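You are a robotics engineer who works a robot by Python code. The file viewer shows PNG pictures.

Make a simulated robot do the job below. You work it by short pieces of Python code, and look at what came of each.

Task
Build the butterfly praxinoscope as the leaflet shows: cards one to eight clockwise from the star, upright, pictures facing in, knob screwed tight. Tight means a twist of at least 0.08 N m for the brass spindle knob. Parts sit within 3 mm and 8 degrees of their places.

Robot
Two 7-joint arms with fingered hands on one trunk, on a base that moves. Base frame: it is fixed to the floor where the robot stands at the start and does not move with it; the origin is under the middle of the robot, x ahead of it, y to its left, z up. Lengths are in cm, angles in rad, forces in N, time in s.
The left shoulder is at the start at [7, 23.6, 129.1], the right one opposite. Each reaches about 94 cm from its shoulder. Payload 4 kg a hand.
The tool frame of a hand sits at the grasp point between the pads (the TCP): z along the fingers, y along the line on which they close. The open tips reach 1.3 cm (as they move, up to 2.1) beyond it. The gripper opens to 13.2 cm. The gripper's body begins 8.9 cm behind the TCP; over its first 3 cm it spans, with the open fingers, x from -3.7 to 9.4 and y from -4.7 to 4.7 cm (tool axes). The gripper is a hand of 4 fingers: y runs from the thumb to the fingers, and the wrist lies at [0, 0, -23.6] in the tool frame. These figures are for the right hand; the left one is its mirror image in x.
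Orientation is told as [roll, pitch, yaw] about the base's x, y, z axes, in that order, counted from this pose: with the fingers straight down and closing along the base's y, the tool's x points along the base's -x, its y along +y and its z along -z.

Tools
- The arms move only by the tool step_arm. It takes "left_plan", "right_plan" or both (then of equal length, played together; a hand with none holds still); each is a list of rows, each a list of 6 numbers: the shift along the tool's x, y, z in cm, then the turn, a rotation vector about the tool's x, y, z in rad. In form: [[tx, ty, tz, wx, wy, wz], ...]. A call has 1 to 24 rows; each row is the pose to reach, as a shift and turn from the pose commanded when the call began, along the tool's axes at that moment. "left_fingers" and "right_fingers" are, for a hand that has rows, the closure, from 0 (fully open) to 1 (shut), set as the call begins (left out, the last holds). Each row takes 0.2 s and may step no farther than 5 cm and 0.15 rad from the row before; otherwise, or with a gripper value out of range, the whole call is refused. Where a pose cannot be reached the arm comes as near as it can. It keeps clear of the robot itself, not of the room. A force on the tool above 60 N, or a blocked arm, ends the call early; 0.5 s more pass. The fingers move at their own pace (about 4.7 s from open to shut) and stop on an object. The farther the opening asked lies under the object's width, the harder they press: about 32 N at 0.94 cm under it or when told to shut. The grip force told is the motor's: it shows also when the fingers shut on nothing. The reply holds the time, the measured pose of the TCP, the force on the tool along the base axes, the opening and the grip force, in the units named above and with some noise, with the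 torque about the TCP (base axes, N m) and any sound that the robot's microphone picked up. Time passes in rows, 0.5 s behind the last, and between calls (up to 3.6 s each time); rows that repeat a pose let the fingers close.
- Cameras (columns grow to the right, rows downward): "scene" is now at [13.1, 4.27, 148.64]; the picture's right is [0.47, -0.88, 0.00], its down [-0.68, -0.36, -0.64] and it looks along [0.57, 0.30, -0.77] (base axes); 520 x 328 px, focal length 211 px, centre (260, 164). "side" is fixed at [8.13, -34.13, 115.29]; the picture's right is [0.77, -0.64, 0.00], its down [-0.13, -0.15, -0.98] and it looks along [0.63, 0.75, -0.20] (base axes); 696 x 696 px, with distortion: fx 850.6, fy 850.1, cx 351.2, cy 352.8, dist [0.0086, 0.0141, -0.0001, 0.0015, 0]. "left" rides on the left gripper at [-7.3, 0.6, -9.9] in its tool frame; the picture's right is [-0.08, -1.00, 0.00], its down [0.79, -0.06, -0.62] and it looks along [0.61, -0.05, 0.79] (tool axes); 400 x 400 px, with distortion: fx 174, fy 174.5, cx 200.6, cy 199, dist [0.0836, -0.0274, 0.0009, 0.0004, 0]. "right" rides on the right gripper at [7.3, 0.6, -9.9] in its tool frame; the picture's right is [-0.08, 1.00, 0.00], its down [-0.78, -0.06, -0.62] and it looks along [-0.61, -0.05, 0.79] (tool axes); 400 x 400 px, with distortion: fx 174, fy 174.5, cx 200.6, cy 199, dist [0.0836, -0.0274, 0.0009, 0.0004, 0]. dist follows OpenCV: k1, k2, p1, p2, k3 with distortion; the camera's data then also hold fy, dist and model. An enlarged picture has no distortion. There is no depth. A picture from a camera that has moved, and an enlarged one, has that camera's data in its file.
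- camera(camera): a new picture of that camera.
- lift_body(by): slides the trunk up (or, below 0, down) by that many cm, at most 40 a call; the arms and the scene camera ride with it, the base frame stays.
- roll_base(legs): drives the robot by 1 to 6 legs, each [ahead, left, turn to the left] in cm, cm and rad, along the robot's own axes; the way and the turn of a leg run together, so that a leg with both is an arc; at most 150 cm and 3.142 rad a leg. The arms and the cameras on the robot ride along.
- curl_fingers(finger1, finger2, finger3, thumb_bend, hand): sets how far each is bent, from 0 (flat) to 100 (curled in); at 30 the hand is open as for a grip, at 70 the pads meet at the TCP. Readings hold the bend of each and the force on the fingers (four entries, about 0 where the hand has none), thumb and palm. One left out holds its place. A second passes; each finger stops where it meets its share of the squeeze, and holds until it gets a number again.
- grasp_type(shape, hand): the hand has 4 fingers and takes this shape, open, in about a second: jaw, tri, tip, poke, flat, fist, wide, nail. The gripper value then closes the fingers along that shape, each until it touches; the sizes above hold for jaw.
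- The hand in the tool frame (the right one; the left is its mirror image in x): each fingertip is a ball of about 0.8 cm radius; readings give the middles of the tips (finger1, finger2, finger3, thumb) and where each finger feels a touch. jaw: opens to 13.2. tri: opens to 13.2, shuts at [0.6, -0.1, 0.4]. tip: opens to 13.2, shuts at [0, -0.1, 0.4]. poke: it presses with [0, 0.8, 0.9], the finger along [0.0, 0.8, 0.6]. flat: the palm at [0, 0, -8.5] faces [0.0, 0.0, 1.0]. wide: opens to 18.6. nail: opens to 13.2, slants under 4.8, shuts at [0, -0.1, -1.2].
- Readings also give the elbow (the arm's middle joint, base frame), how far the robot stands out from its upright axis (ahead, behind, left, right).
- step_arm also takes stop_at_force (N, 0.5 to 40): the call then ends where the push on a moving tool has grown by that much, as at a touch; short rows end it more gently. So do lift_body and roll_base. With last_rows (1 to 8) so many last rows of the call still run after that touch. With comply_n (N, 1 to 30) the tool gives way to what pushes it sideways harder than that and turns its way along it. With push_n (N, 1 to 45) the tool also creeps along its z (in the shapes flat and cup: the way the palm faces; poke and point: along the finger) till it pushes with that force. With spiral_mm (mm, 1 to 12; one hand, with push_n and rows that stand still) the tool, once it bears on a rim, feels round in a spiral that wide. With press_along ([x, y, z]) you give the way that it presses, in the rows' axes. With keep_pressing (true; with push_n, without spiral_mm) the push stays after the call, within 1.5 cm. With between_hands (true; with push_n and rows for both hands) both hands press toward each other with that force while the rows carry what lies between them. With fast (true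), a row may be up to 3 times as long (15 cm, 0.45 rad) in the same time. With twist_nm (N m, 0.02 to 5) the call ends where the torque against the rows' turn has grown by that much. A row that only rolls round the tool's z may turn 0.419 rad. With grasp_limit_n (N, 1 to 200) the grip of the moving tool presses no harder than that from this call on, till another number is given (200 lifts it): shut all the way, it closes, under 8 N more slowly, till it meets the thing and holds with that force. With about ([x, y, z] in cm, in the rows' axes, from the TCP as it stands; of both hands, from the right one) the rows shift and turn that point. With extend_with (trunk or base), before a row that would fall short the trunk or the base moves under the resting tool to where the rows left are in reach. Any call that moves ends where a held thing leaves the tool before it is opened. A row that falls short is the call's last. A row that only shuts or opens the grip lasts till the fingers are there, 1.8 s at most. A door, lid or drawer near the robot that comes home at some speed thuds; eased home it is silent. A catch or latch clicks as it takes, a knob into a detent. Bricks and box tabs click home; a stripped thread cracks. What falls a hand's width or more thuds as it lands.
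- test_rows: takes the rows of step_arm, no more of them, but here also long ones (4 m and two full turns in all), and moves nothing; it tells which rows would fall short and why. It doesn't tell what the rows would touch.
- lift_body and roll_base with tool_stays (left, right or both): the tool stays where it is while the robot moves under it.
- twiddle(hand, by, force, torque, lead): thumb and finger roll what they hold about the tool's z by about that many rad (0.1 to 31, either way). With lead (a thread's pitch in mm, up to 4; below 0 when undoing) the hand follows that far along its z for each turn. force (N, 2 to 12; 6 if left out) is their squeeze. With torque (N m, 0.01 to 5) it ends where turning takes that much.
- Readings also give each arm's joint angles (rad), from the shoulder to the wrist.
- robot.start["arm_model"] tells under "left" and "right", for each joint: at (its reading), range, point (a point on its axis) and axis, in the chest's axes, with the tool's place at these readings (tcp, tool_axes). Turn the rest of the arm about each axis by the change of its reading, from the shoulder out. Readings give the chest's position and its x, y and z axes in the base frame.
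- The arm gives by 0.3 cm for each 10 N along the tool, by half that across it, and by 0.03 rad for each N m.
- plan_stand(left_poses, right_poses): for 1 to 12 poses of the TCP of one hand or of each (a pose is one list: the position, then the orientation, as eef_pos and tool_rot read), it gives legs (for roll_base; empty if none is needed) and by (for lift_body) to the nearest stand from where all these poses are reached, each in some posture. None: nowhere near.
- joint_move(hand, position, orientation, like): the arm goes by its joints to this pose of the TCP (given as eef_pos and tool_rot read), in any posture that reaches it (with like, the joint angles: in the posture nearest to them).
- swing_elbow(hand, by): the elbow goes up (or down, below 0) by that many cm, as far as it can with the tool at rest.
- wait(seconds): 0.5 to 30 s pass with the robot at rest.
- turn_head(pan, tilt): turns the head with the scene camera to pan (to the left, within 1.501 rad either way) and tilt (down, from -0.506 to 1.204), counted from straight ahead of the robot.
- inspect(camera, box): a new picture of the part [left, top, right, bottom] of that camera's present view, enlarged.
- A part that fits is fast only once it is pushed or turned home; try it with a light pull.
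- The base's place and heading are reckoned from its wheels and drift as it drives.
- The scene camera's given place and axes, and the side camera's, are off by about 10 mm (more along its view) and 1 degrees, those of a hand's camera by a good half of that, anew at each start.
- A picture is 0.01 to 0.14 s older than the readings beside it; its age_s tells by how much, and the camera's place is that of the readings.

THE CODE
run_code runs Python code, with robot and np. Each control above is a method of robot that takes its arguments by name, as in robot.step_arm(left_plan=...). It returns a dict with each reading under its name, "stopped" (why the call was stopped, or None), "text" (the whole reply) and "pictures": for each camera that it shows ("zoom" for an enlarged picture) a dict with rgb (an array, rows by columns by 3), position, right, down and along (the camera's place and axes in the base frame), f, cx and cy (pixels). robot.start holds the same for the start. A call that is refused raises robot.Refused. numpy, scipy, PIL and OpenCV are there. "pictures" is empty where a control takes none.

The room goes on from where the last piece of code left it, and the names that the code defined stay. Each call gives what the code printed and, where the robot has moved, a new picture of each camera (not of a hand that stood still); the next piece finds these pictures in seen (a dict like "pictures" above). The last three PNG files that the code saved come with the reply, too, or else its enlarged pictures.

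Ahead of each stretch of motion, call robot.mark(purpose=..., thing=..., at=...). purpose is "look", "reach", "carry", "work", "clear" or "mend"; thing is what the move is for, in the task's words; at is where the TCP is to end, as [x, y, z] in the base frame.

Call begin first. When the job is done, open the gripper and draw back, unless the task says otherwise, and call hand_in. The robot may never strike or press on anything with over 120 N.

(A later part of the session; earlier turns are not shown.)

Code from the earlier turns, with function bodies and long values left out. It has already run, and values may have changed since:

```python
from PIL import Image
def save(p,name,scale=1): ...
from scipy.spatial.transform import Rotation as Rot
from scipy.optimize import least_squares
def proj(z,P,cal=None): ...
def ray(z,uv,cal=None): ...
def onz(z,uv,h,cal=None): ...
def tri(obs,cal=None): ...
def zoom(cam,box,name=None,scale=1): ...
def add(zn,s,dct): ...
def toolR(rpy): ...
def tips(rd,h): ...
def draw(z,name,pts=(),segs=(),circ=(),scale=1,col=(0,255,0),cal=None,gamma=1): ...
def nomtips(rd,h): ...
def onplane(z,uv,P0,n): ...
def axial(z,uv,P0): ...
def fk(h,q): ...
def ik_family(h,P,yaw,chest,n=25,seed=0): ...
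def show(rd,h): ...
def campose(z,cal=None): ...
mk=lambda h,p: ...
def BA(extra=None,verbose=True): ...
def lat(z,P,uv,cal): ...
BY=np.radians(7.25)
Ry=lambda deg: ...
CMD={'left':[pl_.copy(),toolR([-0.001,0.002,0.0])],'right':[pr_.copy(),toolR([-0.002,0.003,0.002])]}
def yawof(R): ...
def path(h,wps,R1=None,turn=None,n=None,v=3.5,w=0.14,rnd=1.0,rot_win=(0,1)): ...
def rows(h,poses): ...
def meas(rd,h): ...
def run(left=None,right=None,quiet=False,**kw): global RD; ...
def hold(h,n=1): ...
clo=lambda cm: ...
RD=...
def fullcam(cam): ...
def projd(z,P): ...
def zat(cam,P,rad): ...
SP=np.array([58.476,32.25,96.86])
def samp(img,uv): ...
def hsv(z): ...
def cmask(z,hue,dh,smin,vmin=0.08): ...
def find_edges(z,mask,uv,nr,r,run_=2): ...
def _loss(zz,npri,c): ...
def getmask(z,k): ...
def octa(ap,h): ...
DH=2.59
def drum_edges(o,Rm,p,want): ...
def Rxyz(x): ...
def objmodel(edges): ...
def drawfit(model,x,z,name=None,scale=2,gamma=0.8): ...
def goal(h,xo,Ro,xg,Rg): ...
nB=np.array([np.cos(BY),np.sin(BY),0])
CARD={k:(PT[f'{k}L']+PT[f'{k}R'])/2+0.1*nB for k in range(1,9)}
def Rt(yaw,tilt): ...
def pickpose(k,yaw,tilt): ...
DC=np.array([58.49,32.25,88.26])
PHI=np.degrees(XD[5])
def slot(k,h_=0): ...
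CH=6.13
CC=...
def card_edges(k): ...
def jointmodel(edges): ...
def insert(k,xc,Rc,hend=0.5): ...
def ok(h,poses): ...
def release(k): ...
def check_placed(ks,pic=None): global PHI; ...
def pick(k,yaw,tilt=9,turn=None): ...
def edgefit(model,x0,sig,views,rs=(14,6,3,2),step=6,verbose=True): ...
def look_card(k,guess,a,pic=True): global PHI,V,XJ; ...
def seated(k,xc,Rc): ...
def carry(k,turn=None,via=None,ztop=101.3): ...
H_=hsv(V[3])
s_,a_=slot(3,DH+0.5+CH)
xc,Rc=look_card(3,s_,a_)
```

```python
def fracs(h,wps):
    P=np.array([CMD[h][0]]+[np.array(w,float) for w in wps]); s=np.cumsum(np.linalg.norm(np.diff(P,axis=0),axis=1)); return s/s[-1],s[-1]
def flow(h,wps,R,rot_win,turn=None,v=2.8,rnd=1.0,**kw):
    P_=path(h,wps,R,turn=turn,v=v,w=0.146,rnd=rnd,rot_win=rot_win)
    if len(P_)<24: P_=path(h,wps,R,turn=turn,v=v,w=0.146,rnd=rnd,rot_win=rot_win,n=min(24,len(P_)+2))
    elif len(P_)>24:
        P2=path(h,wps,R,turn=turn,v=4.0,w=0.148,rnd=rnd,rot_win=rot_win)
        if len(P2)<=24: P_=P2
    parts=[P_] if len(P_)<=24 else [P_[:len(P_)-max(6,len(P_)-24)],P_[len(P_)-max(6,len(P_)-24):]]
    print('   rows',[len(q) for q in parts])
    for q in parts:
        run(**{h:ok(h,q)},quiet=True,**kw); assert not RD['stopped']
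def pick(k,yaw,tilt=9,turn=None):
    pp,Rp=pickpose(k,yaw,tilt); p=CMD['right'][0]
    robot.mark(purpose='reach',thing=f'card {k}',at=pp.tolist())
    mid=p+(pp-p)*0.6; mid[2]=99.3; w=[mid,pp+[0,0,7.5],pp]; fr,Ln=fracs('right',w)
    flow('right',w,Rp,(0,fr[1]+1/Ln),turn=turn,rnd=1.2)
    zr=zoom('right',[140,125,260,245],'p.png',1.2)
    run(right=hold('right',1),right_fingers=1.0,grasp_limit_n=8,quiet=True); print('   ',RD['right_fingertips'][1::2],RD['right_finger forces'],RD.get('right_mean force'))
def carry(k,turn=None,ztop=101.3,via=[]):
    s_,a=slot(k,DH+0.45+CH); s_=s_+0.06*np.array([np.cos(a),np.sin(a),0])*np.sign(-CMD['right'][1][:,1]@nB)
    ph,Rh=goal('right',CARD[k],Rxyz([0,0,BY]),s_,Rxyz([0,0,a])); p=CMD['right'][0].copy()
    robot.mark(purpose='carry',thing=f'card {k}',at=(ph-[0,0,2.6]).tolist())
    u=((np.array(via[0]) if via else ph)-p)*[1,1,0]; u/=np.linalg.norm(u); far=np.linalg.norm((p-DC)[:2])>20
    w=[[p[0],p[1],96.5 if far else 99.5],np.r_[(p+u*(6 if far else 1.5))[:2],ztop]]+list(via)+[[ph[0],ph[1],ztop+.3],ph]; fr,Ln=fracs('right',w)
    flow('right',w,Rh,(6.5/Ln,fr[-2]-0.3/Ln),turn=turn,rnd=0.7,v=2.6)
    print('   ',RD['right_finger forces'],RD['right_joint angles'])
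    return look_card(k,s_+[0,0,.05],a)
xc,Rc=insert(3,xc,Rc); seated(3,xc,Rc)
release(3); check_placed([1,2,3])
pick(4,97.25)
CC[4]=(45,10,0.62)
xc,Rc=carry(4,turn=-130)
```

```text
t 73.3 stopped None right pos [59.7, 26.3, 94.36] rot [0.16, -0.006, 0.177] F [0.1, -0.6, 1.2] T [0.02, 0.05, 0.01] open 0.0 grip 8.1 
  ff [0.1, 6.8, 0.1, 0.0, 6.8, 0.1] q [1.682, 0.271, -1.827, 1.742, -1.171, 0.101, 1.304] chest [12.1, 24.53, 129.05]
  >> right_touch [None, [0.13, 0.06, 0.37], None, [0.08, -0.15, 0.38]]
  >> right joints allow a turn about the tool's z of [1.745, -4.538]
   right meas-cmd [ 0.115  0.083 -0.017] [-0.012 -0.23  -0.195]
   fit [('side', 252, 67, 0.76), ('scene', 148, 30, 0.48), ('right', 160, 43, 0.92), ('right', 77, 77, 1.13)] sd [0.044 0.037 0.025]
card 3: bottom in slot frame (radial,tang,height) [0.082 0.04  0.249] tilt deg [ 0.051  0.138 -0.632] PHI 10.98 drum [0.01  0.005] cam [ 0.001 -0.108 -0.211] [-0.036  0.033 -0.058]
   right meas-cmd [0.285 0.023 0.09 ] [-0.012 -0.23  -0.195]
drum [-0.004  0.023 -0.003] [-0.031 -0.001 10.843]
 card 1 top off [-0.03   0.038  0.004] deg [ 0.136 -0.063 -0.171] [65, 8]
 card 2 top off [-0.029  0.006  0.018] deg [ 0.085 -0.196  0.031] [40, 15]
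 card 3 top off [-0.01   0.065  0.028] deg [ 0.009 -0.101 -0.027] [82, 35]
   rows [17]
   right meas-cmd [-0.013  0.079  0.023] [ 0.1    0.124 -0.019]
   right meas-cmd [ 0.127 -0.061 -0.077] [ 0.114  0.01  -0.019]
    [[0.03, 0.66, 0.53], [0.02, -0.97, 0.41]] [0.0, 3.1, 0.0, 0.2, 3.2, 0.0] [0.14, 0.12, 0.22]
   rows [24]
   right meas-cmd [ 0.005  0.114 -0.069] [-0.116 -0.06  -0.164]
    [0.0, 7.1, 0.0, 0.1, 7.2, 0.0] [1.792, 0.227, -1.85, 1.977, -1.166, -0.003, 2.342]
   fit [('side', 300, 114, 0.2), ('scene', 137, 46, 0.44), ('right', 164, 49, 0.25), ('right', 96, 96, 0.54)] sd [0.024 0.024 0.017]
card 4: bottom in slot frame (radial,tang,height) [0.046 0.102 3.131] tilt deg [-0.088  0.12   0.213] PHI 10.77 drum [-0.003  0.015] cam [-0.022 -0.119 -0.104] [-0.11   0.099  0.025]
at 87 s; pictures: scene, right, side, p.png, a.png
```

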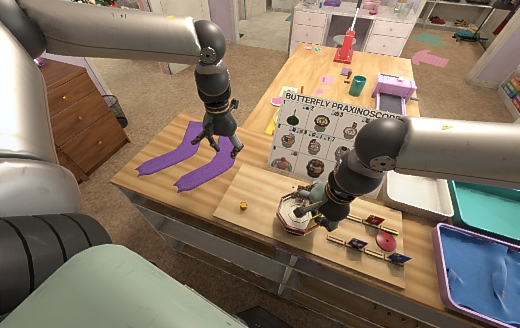

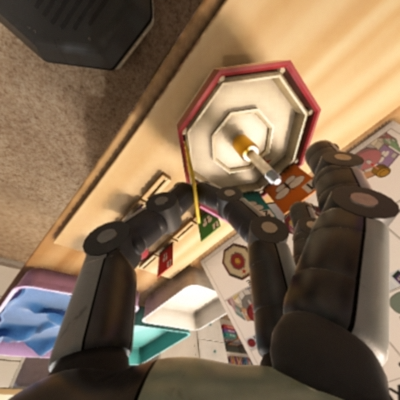

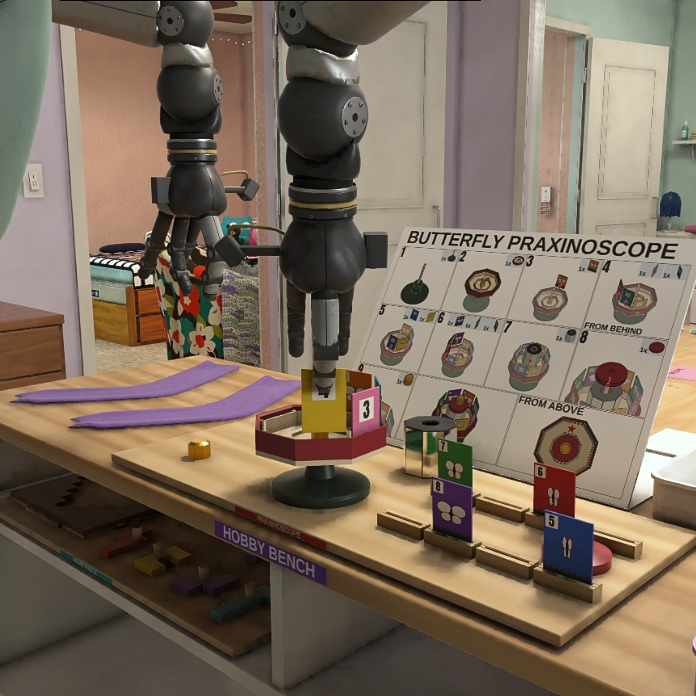

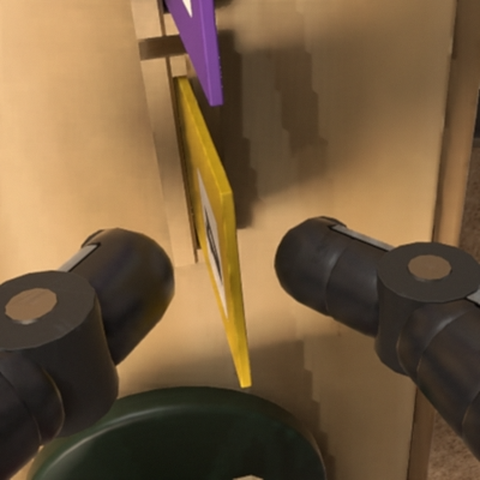

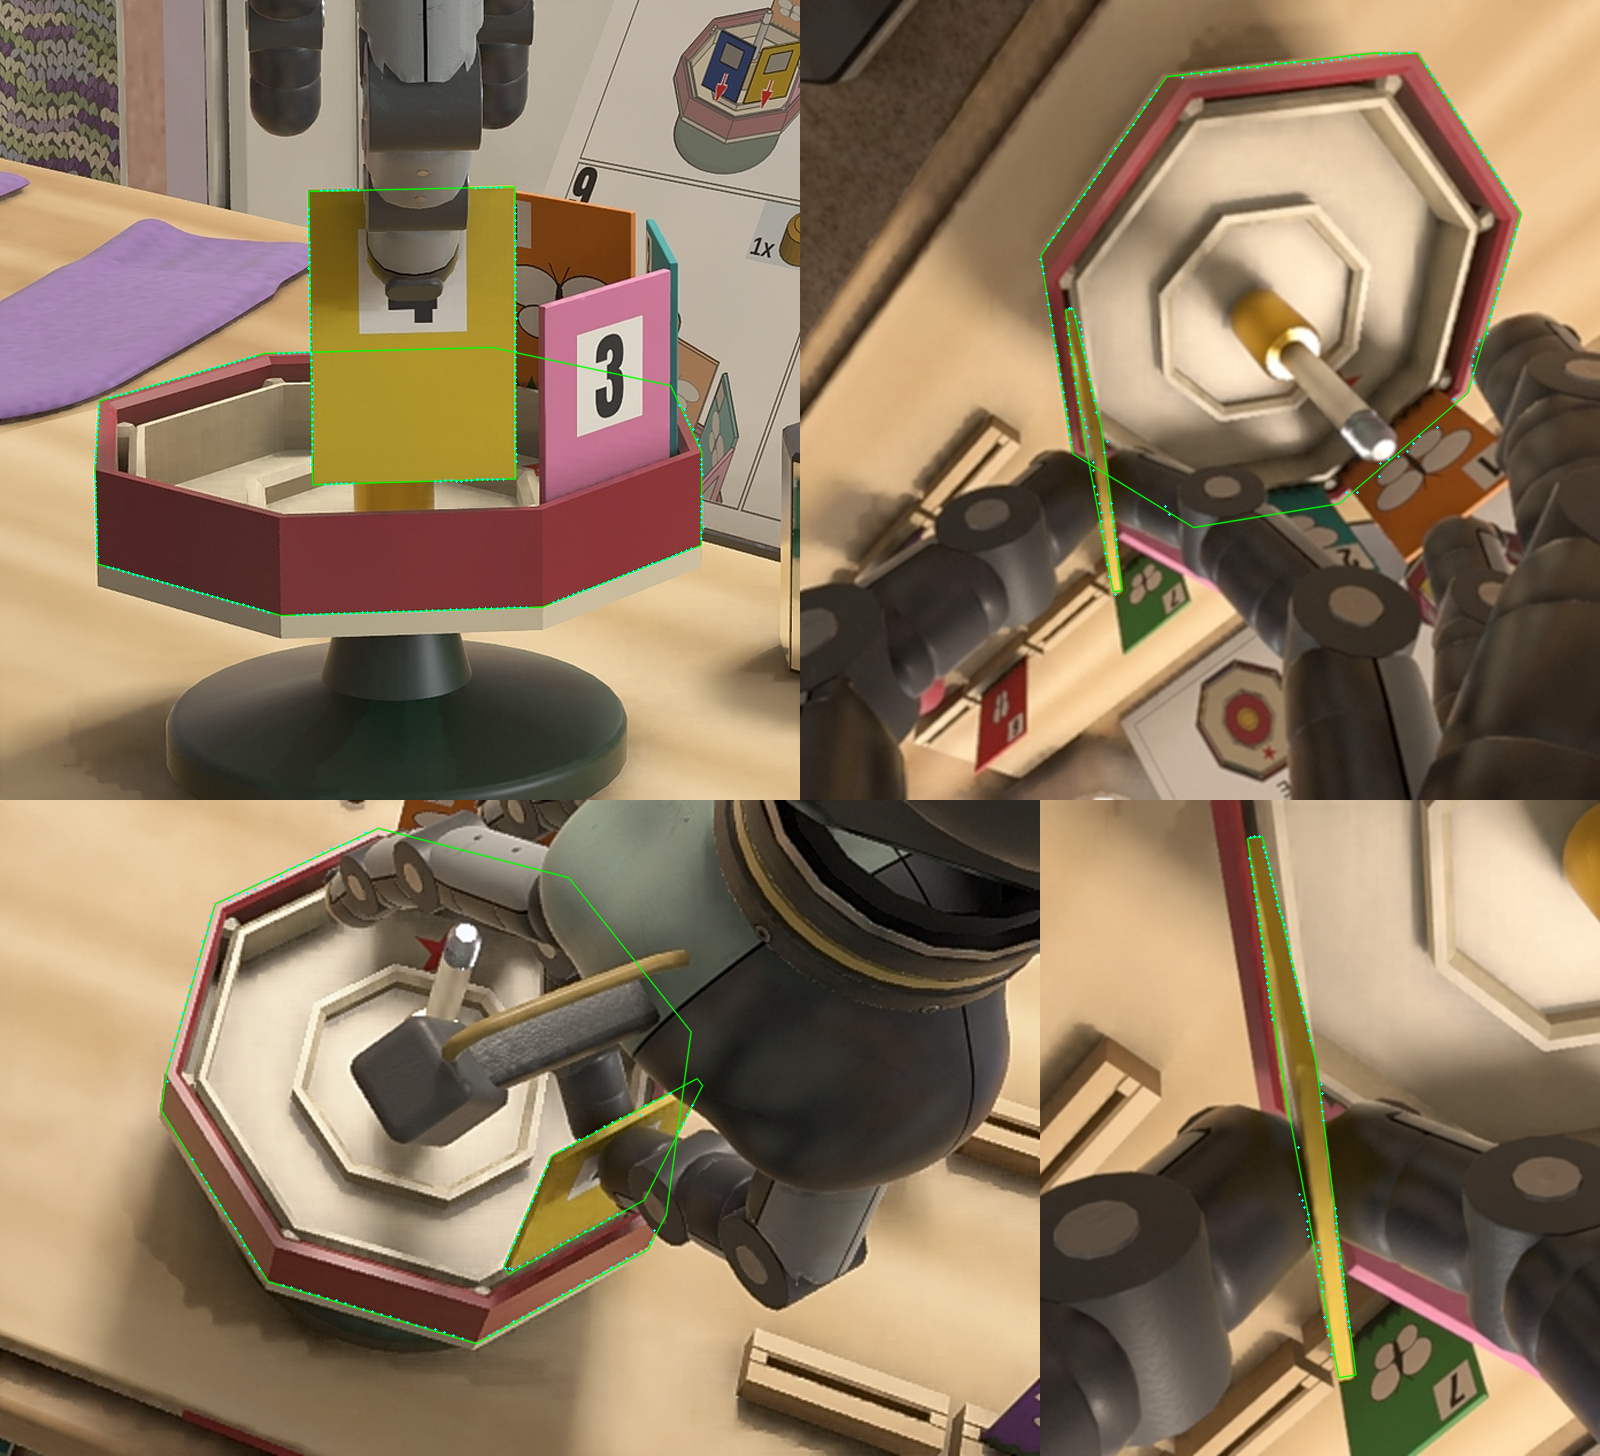

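```python
_card_edges=card_edges
def card_edges(k):
    f0=_card_edges(k)
    def f(o,Rm,p,want):
        E,vis=f0(o,Rm,p,want)
        if INSLOT:
            top=lambda P:abs((P-o)@Rm[:,2])<0.1
            vis=[(i,m) for i,m in vis if top(E[i,0])]
            for i in (0,1,4,5): E[i,1]=E[i,0]+(E[i,1]-E[i,0])*0.6
        return E,vis
    return f
INSLOT=False
def insert(k,xc,Rc,hend=0.52):
    global INSLOT
    s_,a=slot(k,hend+CH); s_=s_+[XJ[13],XJ[14],0]
    pg,Rg=goal('right',xc,Rc,s_,Rxyz([0,0,a])); d=xc[2]-s_[2]
    fr=[.93,.83,.74,.65,.56,.46,.35,.23,.12,.04,0]
    run(right=[(pg+[0,0,d*f_],Rg) for f_ in fr],stop_at_force=3)
    INSLOT=True
    try: return look_card(k,s_+[0,0,CMD['right'][0][2]-pg[2]],a)
    finally: INSLOT=False
_check=check_placed
def check_placed(ks,pic=None):
    global INSLOT
    INSLOT=True
    try: return _check(ks,pic)
    finally: INSLOT=False
xc,Rc=insert(4,xc,Rc); seated(4,xc,Rc)
release(4); check_placed([3,4])
pick(5,-82.75)
xc,Rc=carry(5,turn=183)
```

```text
t 89.3 stopped None right pos [55.21, 27.37, 94.34] rot [0.156, -0.002, -0.599] F [0.2, -0.1, -0.9] T [-0.01, 0.0, 0.03] open 0.0 grip 8.0 
  ff [0.1, 7.3, 0.0, 0.0, 7.2, 0.0] q [1.759, 0.211, -1.894, 1.96, -1.127, -0.045, 2.33] chest [12.16, 24.58, 129.05]
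  >> right_touch [None, [0.0, 0.03, 0.3], None, [-0.06, -0.14, 0.37]]
  >> right joints allow a turn about the tool's z of [0.698, -5.585]
   right meas-cmd [ 0.174  0.014 -0.029] [ 0.033 -0.055  0.05 ]
   fit [('side', 257, 73, 0.18), ('scene', 117, 22, 0.41), ('right', 138, 32, 0.45), ('right', 72, 72, 0.57)] sd [0.022 0.023 0.024]
card 4: bottom in slot frame (radial,tang,height) [-0.014 -0.036  0.577] tilt deg [-0.035  0.182  0.093] PHI 10.78 drum [-0.009  0.008] cam [-0.124 -0.153 -0.047] [-0.033  0.08  -0.071]
   right meas-cmd [-0.026  0.014 -0.02 ] [ 0.033 -0.055  0.05 ]
drum [ 0.002  0.023 -0.001] [-0.017 -0.028 10.593]
 card 3 top off [0.019 0.05  0.037] deg [-0.006 -0.015  0.091] [84, 9]
 card 4 top off [ 0.004 -0.024 -0.012] deg [-0.065  0.02  -0.011] [97, 22]
   rows [16]
   right meas-cmd [0.003 0.11  0.04 ] [-0.043 -0.116 -0.042]
   right meas-cmd [0.033 0.11  0.05 ] [-0.043 -0.116 -0.042]
    [[0.01, 0.49, 0.46], [0.05, -0.98, 0.32]] [0.0, 7.1, 0.1, 0.0, 7.1, 0.0] [0.01, -0.02, 0.25]
   rows [22, 6]
   right meas-cmd [0.107 0.016 0.1  ] [ 0.142 -0.115 -0.047]
   right meas-cmd [0.053 0.086 0.031] [-0.035 -0.128 -0.096]
    [0.1, 6.8, 0.0, 0.0, 6.7, 0.1] [1.951, -0.07, -2.033, 1.703, -1.037, 0.464, 0.016]
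   fit [('side', 259, 112, 0.17), ('scene', 109, 32, 0.62), ('right', 147, 45, 0.38), ('right', 122, 122, 0.62)] sd [0.027 0.037 0.016]
card 5: bottom in slot frame (radial,tang,height) [-0.083 -0.071  3.077] tilt deg [ 0.075 -1.634 -0.264] PHI 10.53 drum [-0.006  0.016] cam [-0.163 -0.028  0.022] [-0.036 -0.023 -0.035]
at 104 s; pictures: scene, right, side, p.png, a.png
```

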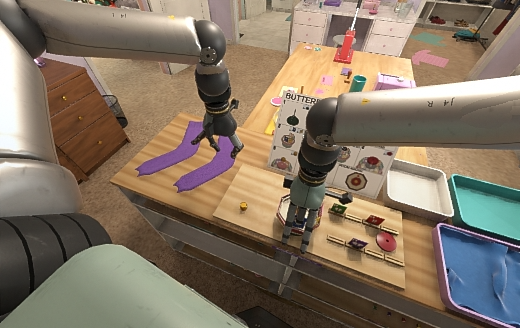

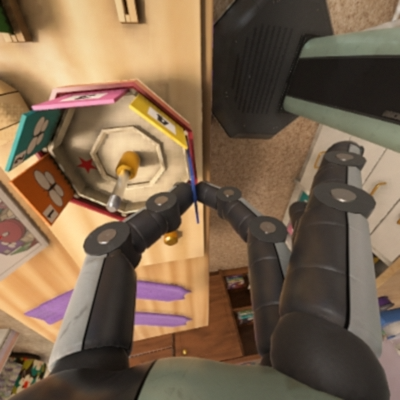

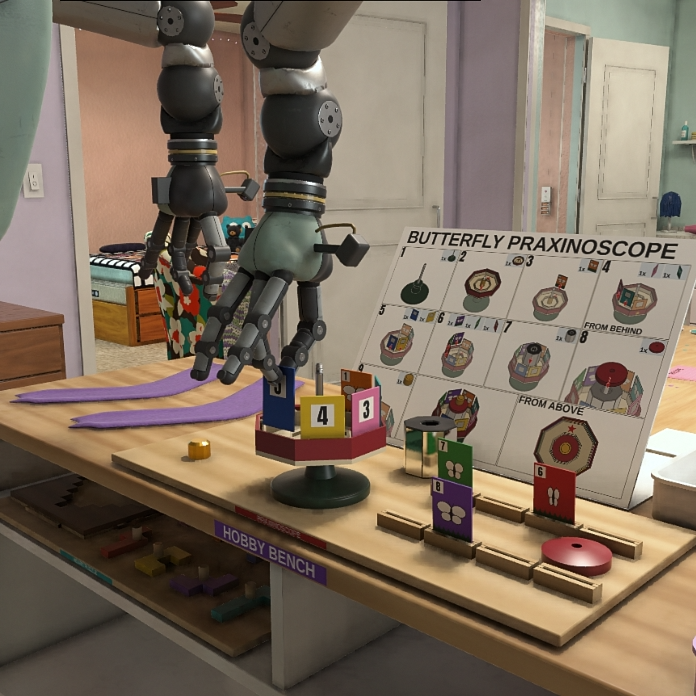

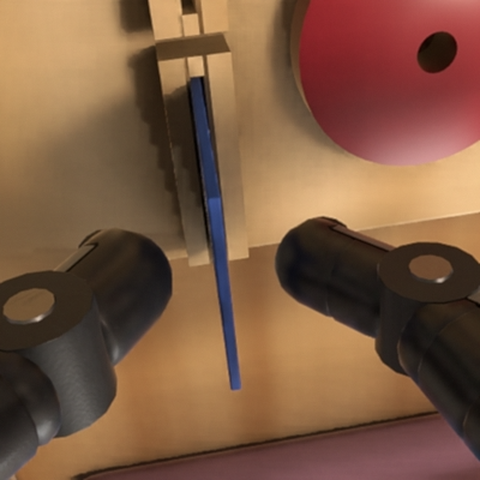

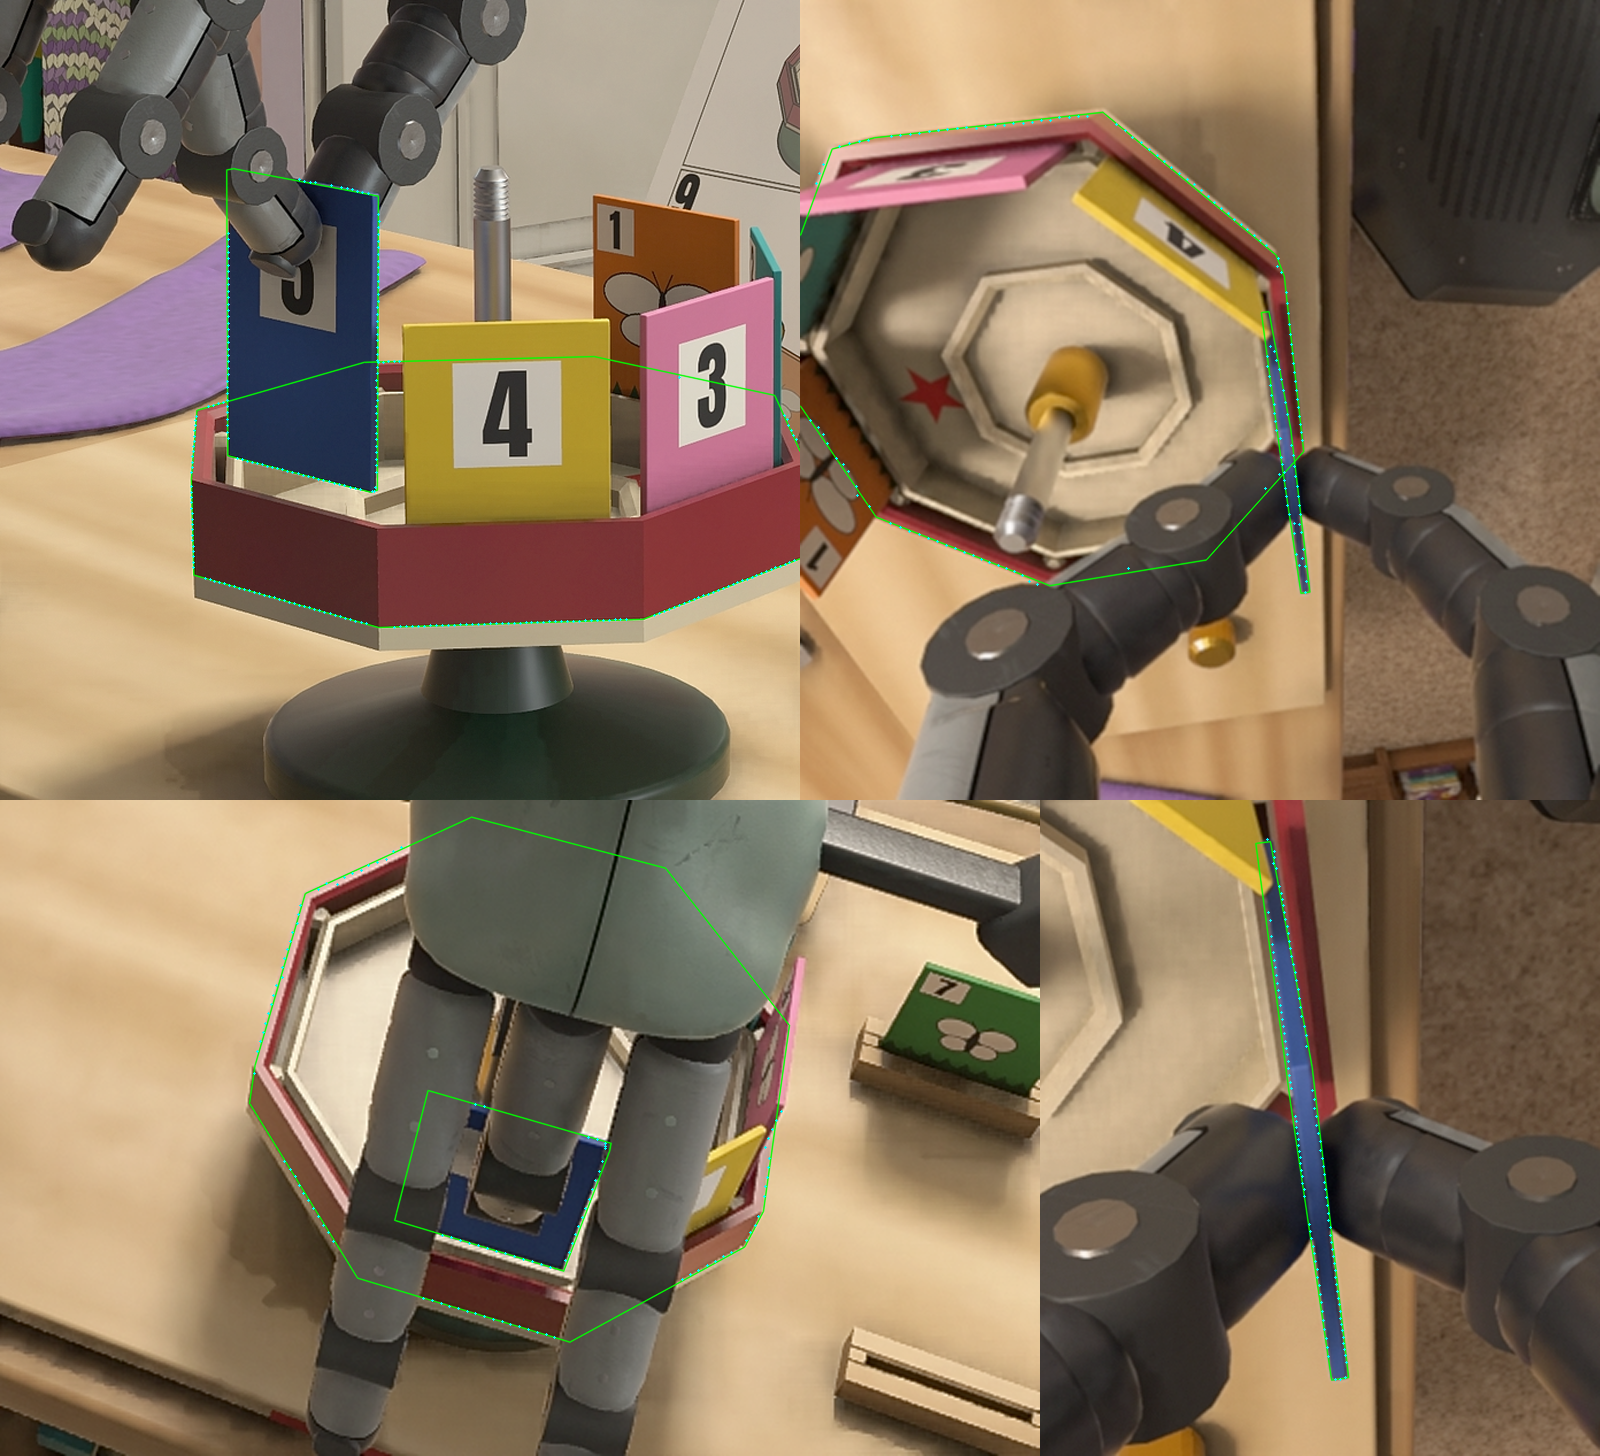

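```python
z5=zat('side',CMD['right'][0]+[3,0,1.5],5); save(z5,'a.png',1.5)
zr5=zoom('right',[60,160,220,320],'b.png',2.5)
pt,Rt_=CMD['right']
for nm,z,uv in [('dip',V[0],np.array((410,140))*696/800),('dip',V[2],np.array((1178-800,510))/2),('pip',V[2],np.array((1040-800,640))/2)]:
    for xx in (1.1,1.25): print(nm,xx,Rt_.T@(onplane(z,uv,pt+Rt_[:,0]*xx,Rt_[:,0])-pt))
```

```text
dip 1.1 [ 1.1   -1.921 -1.541]
dip 1.25 [ 1.25  -1.757 -1.561]
dip 1.1 [ 1.1   -2.204 -1.515]
dip 1.25 [ 1.25  -2.133 -1.713]
pip 1.1 [ 1.1   -3.667 -4.351]
pip 1.25 [ 1.25  -3.563 -4.481]
at 104 s; pictures: a.png, b.png
```

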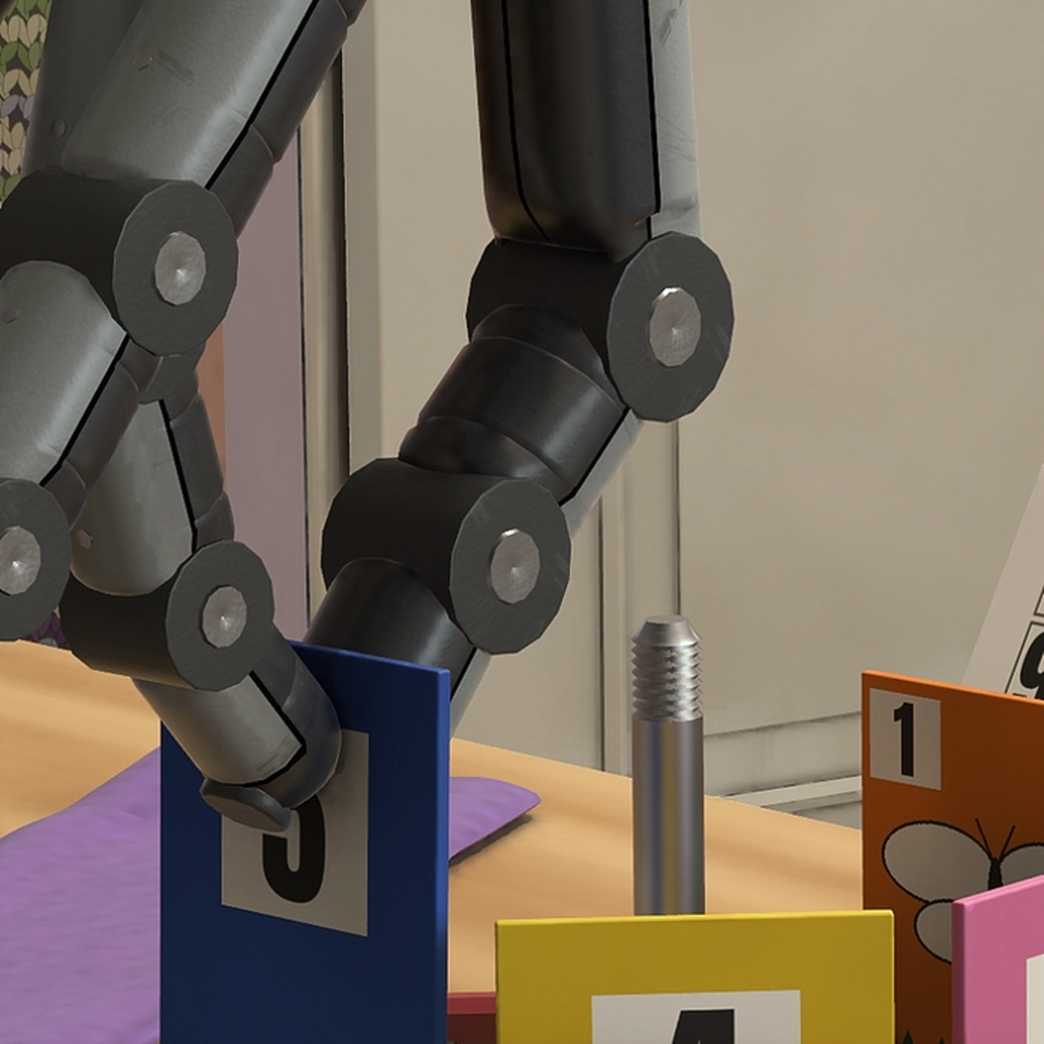

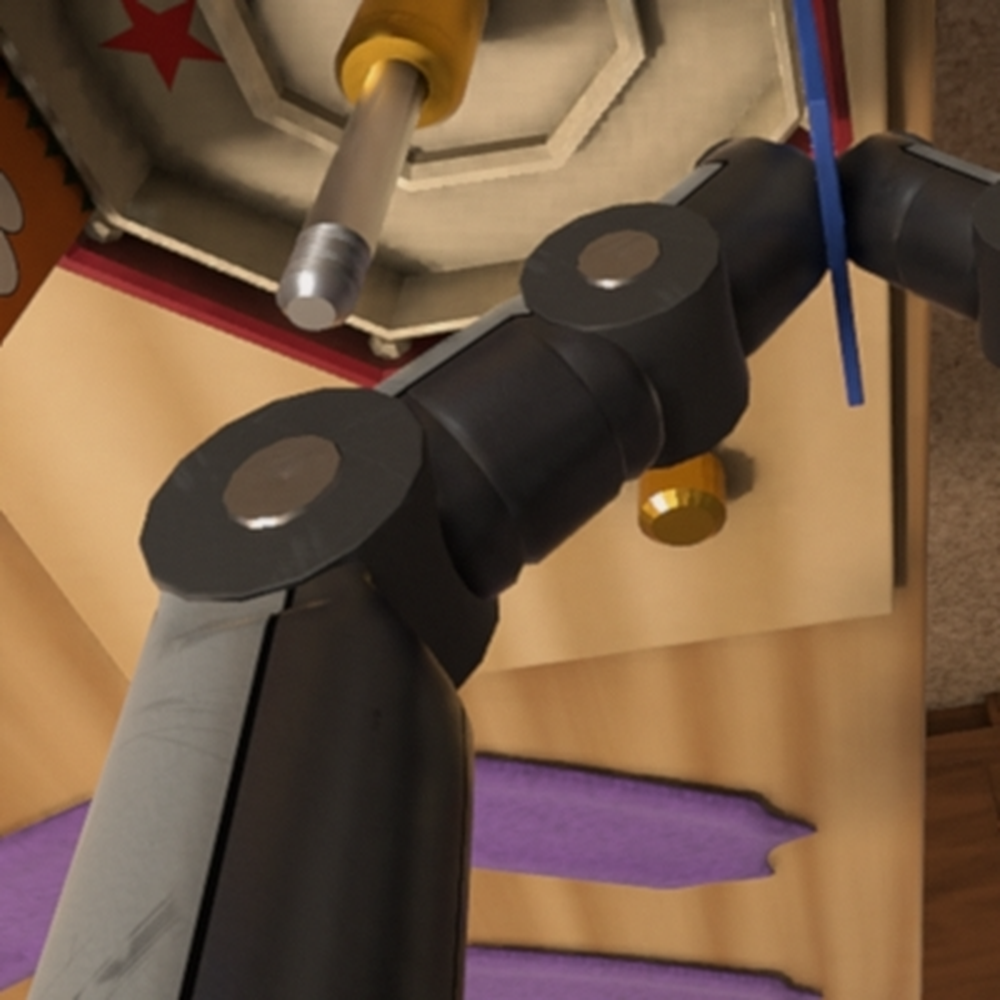

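```python
xc,Rc=insert(5,xc,Rc); seated(5,xc,Rc)
release(5); check_placed([4,5])
def testseq(seq):
    sv=[CMD['right'][0].copy(),CMD['right'][1].copy()]; P_=[]
    for p,R,turn in seq:
        q=path('right',[p],R,turn=turn,n=3 if turn else 1); P_+=q; CMD['right']=[q[-1][0],q[-1][1]]
    CMD['right']=sv
    return robot.test_rows(right_plan=rows('right',P_))['text'].split('\n')[0]
for k in (6,7,8):
    for yaw in (97.25,-82.75):
        pp,Rp=pickpose(k,yaw,9); s_,a=slot(k,0.5+CH); dR=Rxyz([0,0,a-BY]); pg=s_+dR@(pp-CARD[k]); Rg=dR@Rp
        print(k,yaw,testseq([(pp+[0,0,10],Rp,yaw-100),(pp,Rp,None),(pp+[0,0,12],Rp,None),(pg+[0,0,7.2],Rg,45*(9-k)),(pg,Rg,None)]))
```

```text
t 107.0 stopped None right pos [52.6, 31.02, 94.44] rot [0.131, -0.007, 1.754] F [-0.4, 1.2, 0.8] T [-0.01, -0.01, -0.01] open 0.0 grip 7.9 
  ff [0.1, 6.9, 0.0, 0.0, 7.0, 0.0] q [1.902, -0.07, -2.059, 1.719, -1.009, 0.382, 0.026] chest [12.0, 24.65, 129.17]
  >> right_touch [None, [-0.02, -0.03, 0.49], None, [-0.02, -0.26, 0.45]]
  >> right joints allow a turn about the tool's z of [3.142, -2.967]
   right meas-cmd [ 0.088 -0.033  0.02 ] [ 0.3    0.199 -0.36 ]
   fit [('side', 210, 64, 0.38), ('scene', 92, 12, 0.47), ('right', 118, 26, 0.41), ('right', 76, 76, 0.43)] sd [0.024 0.031 0.025]
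card 5: bottom in slot frame (radial,tang,height) [ 0.004 -0.071  0.492] tilt deg [-0.061 -0.416 -0.522] PHI 10.63 drum [-0.015  0.012] cam [-0.084  0.047 -0.031] [-0.008  0.071 -0.011]
   right meas-cmd [ 0.028  0.137 -0.18 ] [-0.084  0.068 -0.017]
drum [0.002 0.021 0.006] [-0.006 -0.042 10.881]
 card 4 top off [ 0.021 -0.014 -0.05 ] deg [-0.101 -0.015 -0.078] [95, 12]
 card 5 top off [-0.008 -0.099 -0.009] deg [-0.172  0.033 -0.737] [90, 12]
6 97.25 every row is in reach
6 -82.75 right hand would fall short: row 3, 4, 5, 6 (row 3: joint 3, 7 at its end (1 is at the shoulder); short by 0.7 cm and 0.314 rad; another posture of the arm reaches the last pose; with extend_with the robot looks for a place from which the rows are in reach)
7 97.25 right hand would fall short: row 8 (row 8: the arm would meet the robot's body; short by 2.0 cm and 0.175 rad; another posture of the arm reaches the last pose; with extend_with the robot looks for a place from which the rows are in reach)
7 -82.75 right hand would fall short: row 3, 4, 5 (row 3: joint 3, 7 at its end (1 is at the shoulder); short by 0.2 cm and 0.052 rad; another posture of the arm reaches the last pose; with extend_with the robot looks for a place from which the rows are in reach)
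8 97.25 every row is in reach
8 -82.75 right hand would fall short: row 3, 4, 5 (row 3: joint 3, 7 at its end (1 is at the shoulder); short by 0.2 cm and 0.07 rad; another posture of the arm reaches the last pose; with extend_with the robot looks for a place from which the rows are in reach)
at 110 s; pictures: scene, right, side, a.png
```

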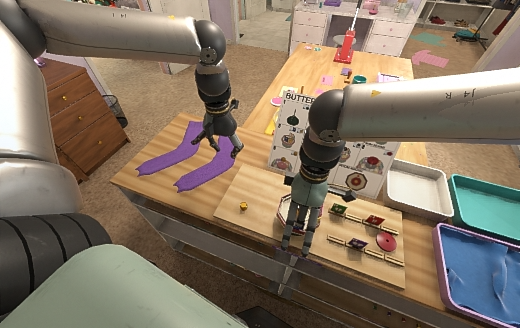

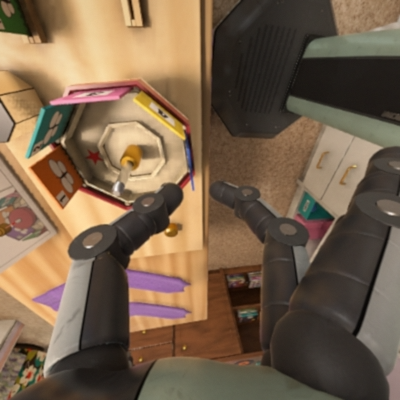

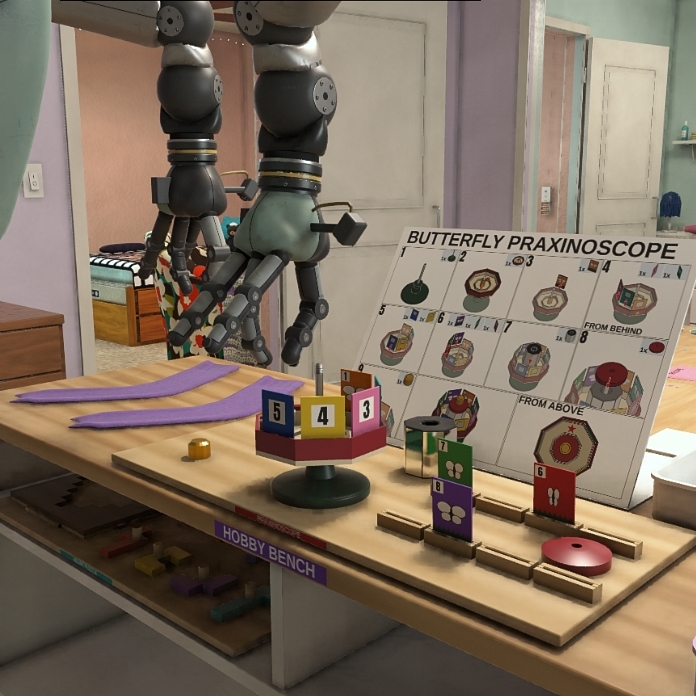

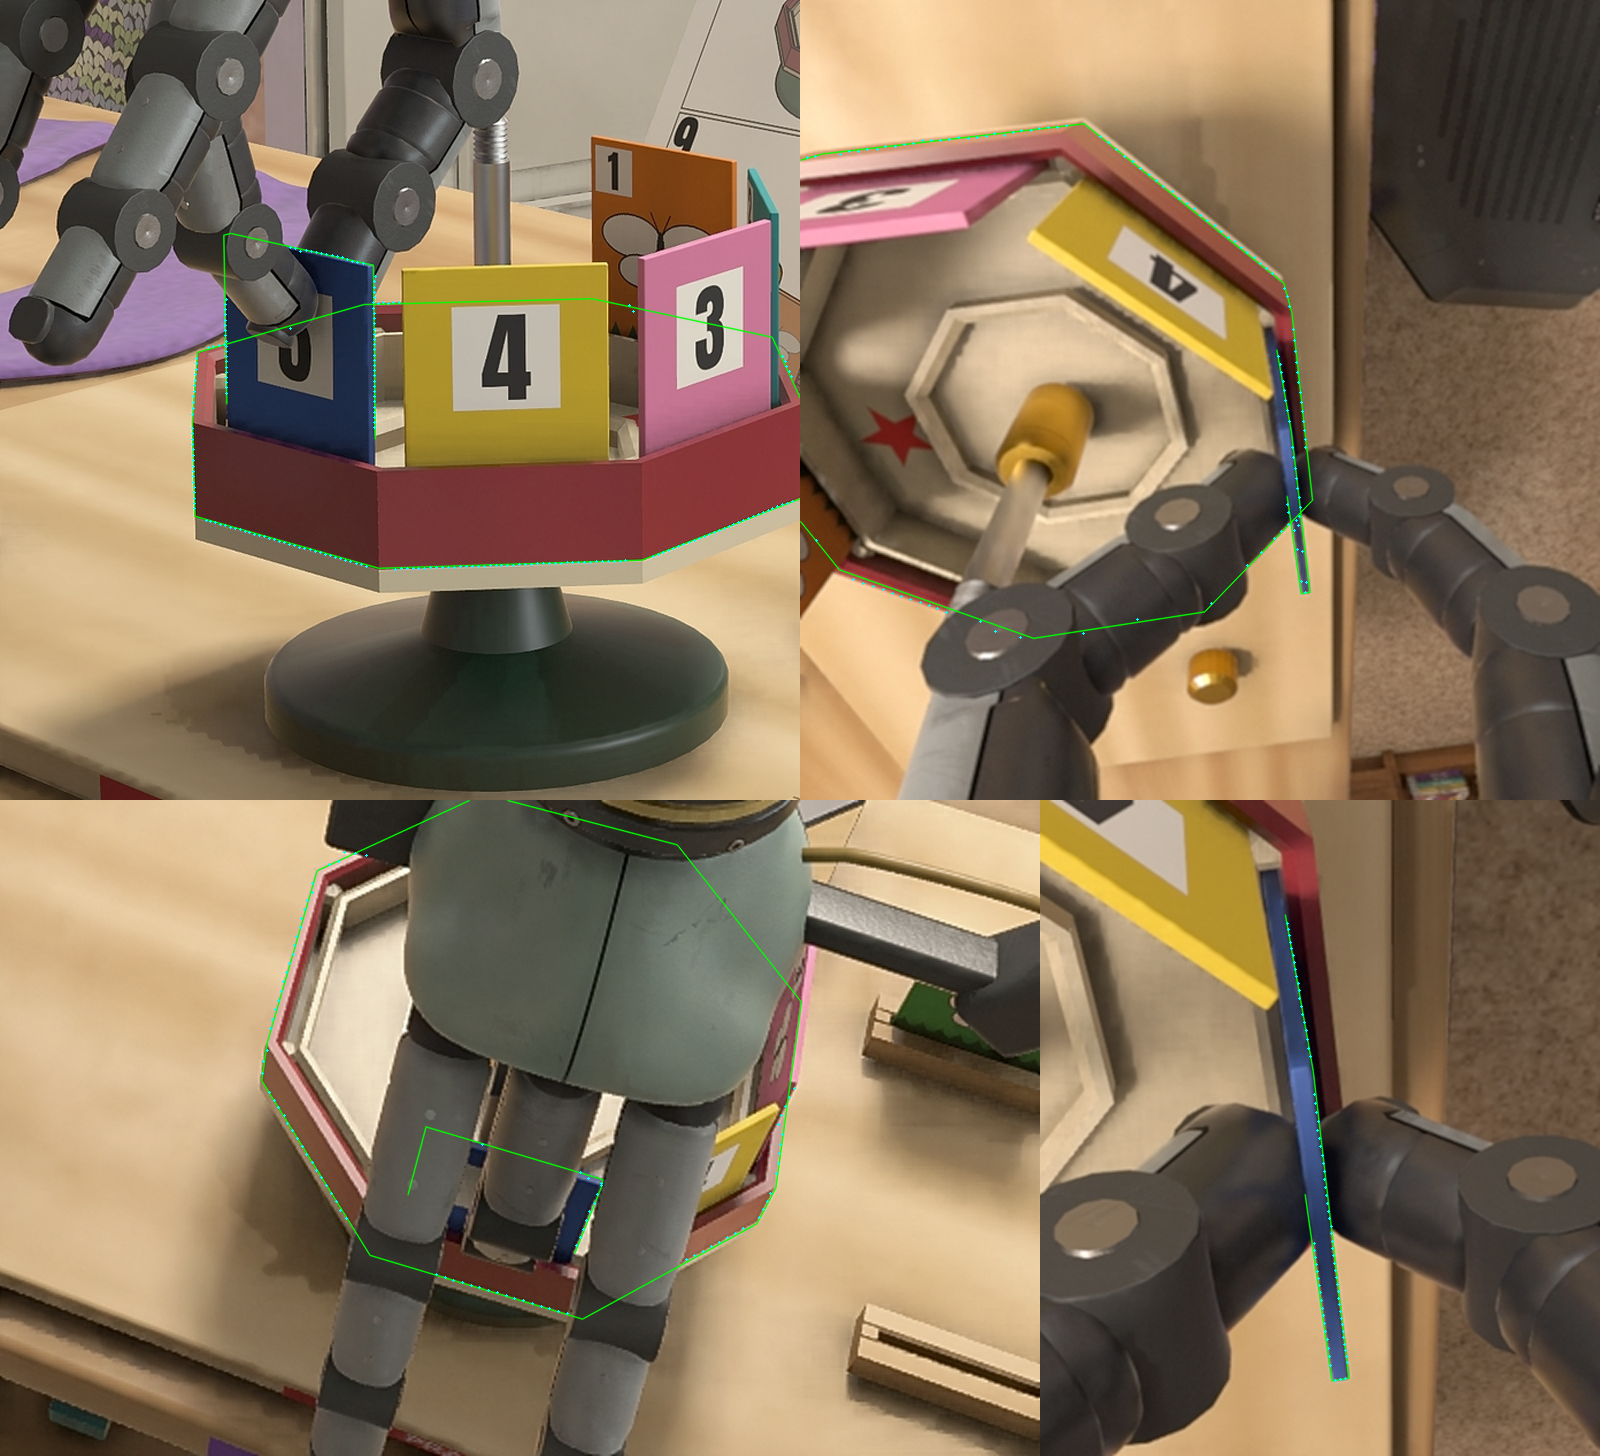

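```python
def cardpts(o,Rm,n=9):
    y=np.linspace(-2.1,2.1,n); zz=np.linspace(0,-CH,13)
    return np.array([[0,a,b] for a in y for b in zz])@Rm.T+o
from scipy.spatial import cKDTree
def clearance(k,P_):
    obst=[np.array([[*SP[:2],z_] for z_ in np.arange(88,96.87,.1)])]; cs=[cardpts(slot(j,.5+CH)[0],Rxyz([0,0,slot(j)[1]]),15) for j in range(1,k)]
    t1=cKDTree(obst[0]); t2=cKDTree(np.vstack(cs)); p0,Ra=CMD['right']; loc=(cardpts(CARD[k],Rxyz([0,0,BY]))-p0)@Ra
    Q=[loc@R.T+p for p,R in [(p0,Ra)]+P_]; Q=[a+(b-a)*t for a,b in zip(Q,Q[1:]) for t in (.33,.66,1)]
    return min(t1.query(q)[0].min() for q in Q)-.5,min(t2.query(q)[0].min() for q in Q)-.2
def carry(k,turn=None,ztop=101.5,via=[]):
    s_,a=slot(k,DH+0.45+CH); s_=s_+0.04*np.array([np.cos(a),np.sin(a),0])*np.sign(-CMD['right'][1][:,1]@nB)
    ph,Rh=goal('right',CARD[k],Rxyz([0,0,BY]),s_,Rxyz([0,0,a])); p=CMD['right'][0].copy()
    robot.mark(purpose='carry',thing=f'card {k}',at=(ph-[0,0,2.6]).tolist())
    u=((np.array(via[0]) if via else ph)-p)*[1,1,0]; u/=np.linalg.norm(u); far=np.linalg.norm((p-DC)[:2])>18
    w=[[p[0],p[1],97 if far else 99.5],np.r_[(p+u*(5 if far else 1.5))[:2],ztop]]+list(via)+[[ph[0],ph[1],ztop+.3],ph]; fr,Ln=fracs('right',w)
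    rw=(6.5/Ln,fr[-2]-0.5/Ln); cl=clearance(k,path('right',w,Rh,turn=turn,v=2.6,w=.146,rnd=.7,rot_win=rw)); print('   clearance spindle, cards',cl); assert cl[0]>1 and cl[1]>0.3
    flow('right',w,Rh,rw,turn=turn,rnd=0.7,v=2.6)
    print('   ',RD['right_finger forces'],RD['right_joint angles'])
    return look_card(k,s_+[0,0,.05],a)
pick(6,97.25)
CC[6]=(358,14,0.5)
xc,Rc=carry(6,turn=138,via=[[53.6,28.5,101.8]])
```

```text
rows [16]
   right meas-cmd [-0.057 -0.046 -0.13 ] [-0.028  0.223 -0.134]
   right meas-cmd [ 0.063  0.094 -0.   ] [-0.014  0.109 -0.134]
    [[0.01, 0.55, 0.5], [-0.01, -0.93, 0.27]] [0.0, 7.2, 0.0, 0.0, 7.3, 0.1] [-0.11, 0.1, 0.02]
   clearance spindle, cards (np.float64(2.7414747914153805), np.float64(0.3038617722424389))
   rows [24]
   right meas-cmd [ 0.17  -0.001 -0.239] [ 0.099  0.146 -0.156]
    [0.1, 7.1, 0.1, 0.1, 7.0, 0.0] [2.044, -0.286, -2.047, 1.709, -1.038, 0.284, -2.149]
   fit [('side', 219, 90, 0.15), ('scene', 108, 39, 0.66), ('right', 117, 38, 0.34), ('right', 79, 79, 0.41)] sd [0.026 0.037 0.015]
card 6: bottom in slot frame (radial,tang,height) [ 0.123 -0.077  2.966] tilt deg [-0.677 -0.547 -0.564] PHI 11.02 drum [-0.004  0.025] cam [-0.262 -0.234  0.006] [-0.24   0.024 -0.244]
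at 121 s; pictures: scene, right, side, p.png, a.png
```

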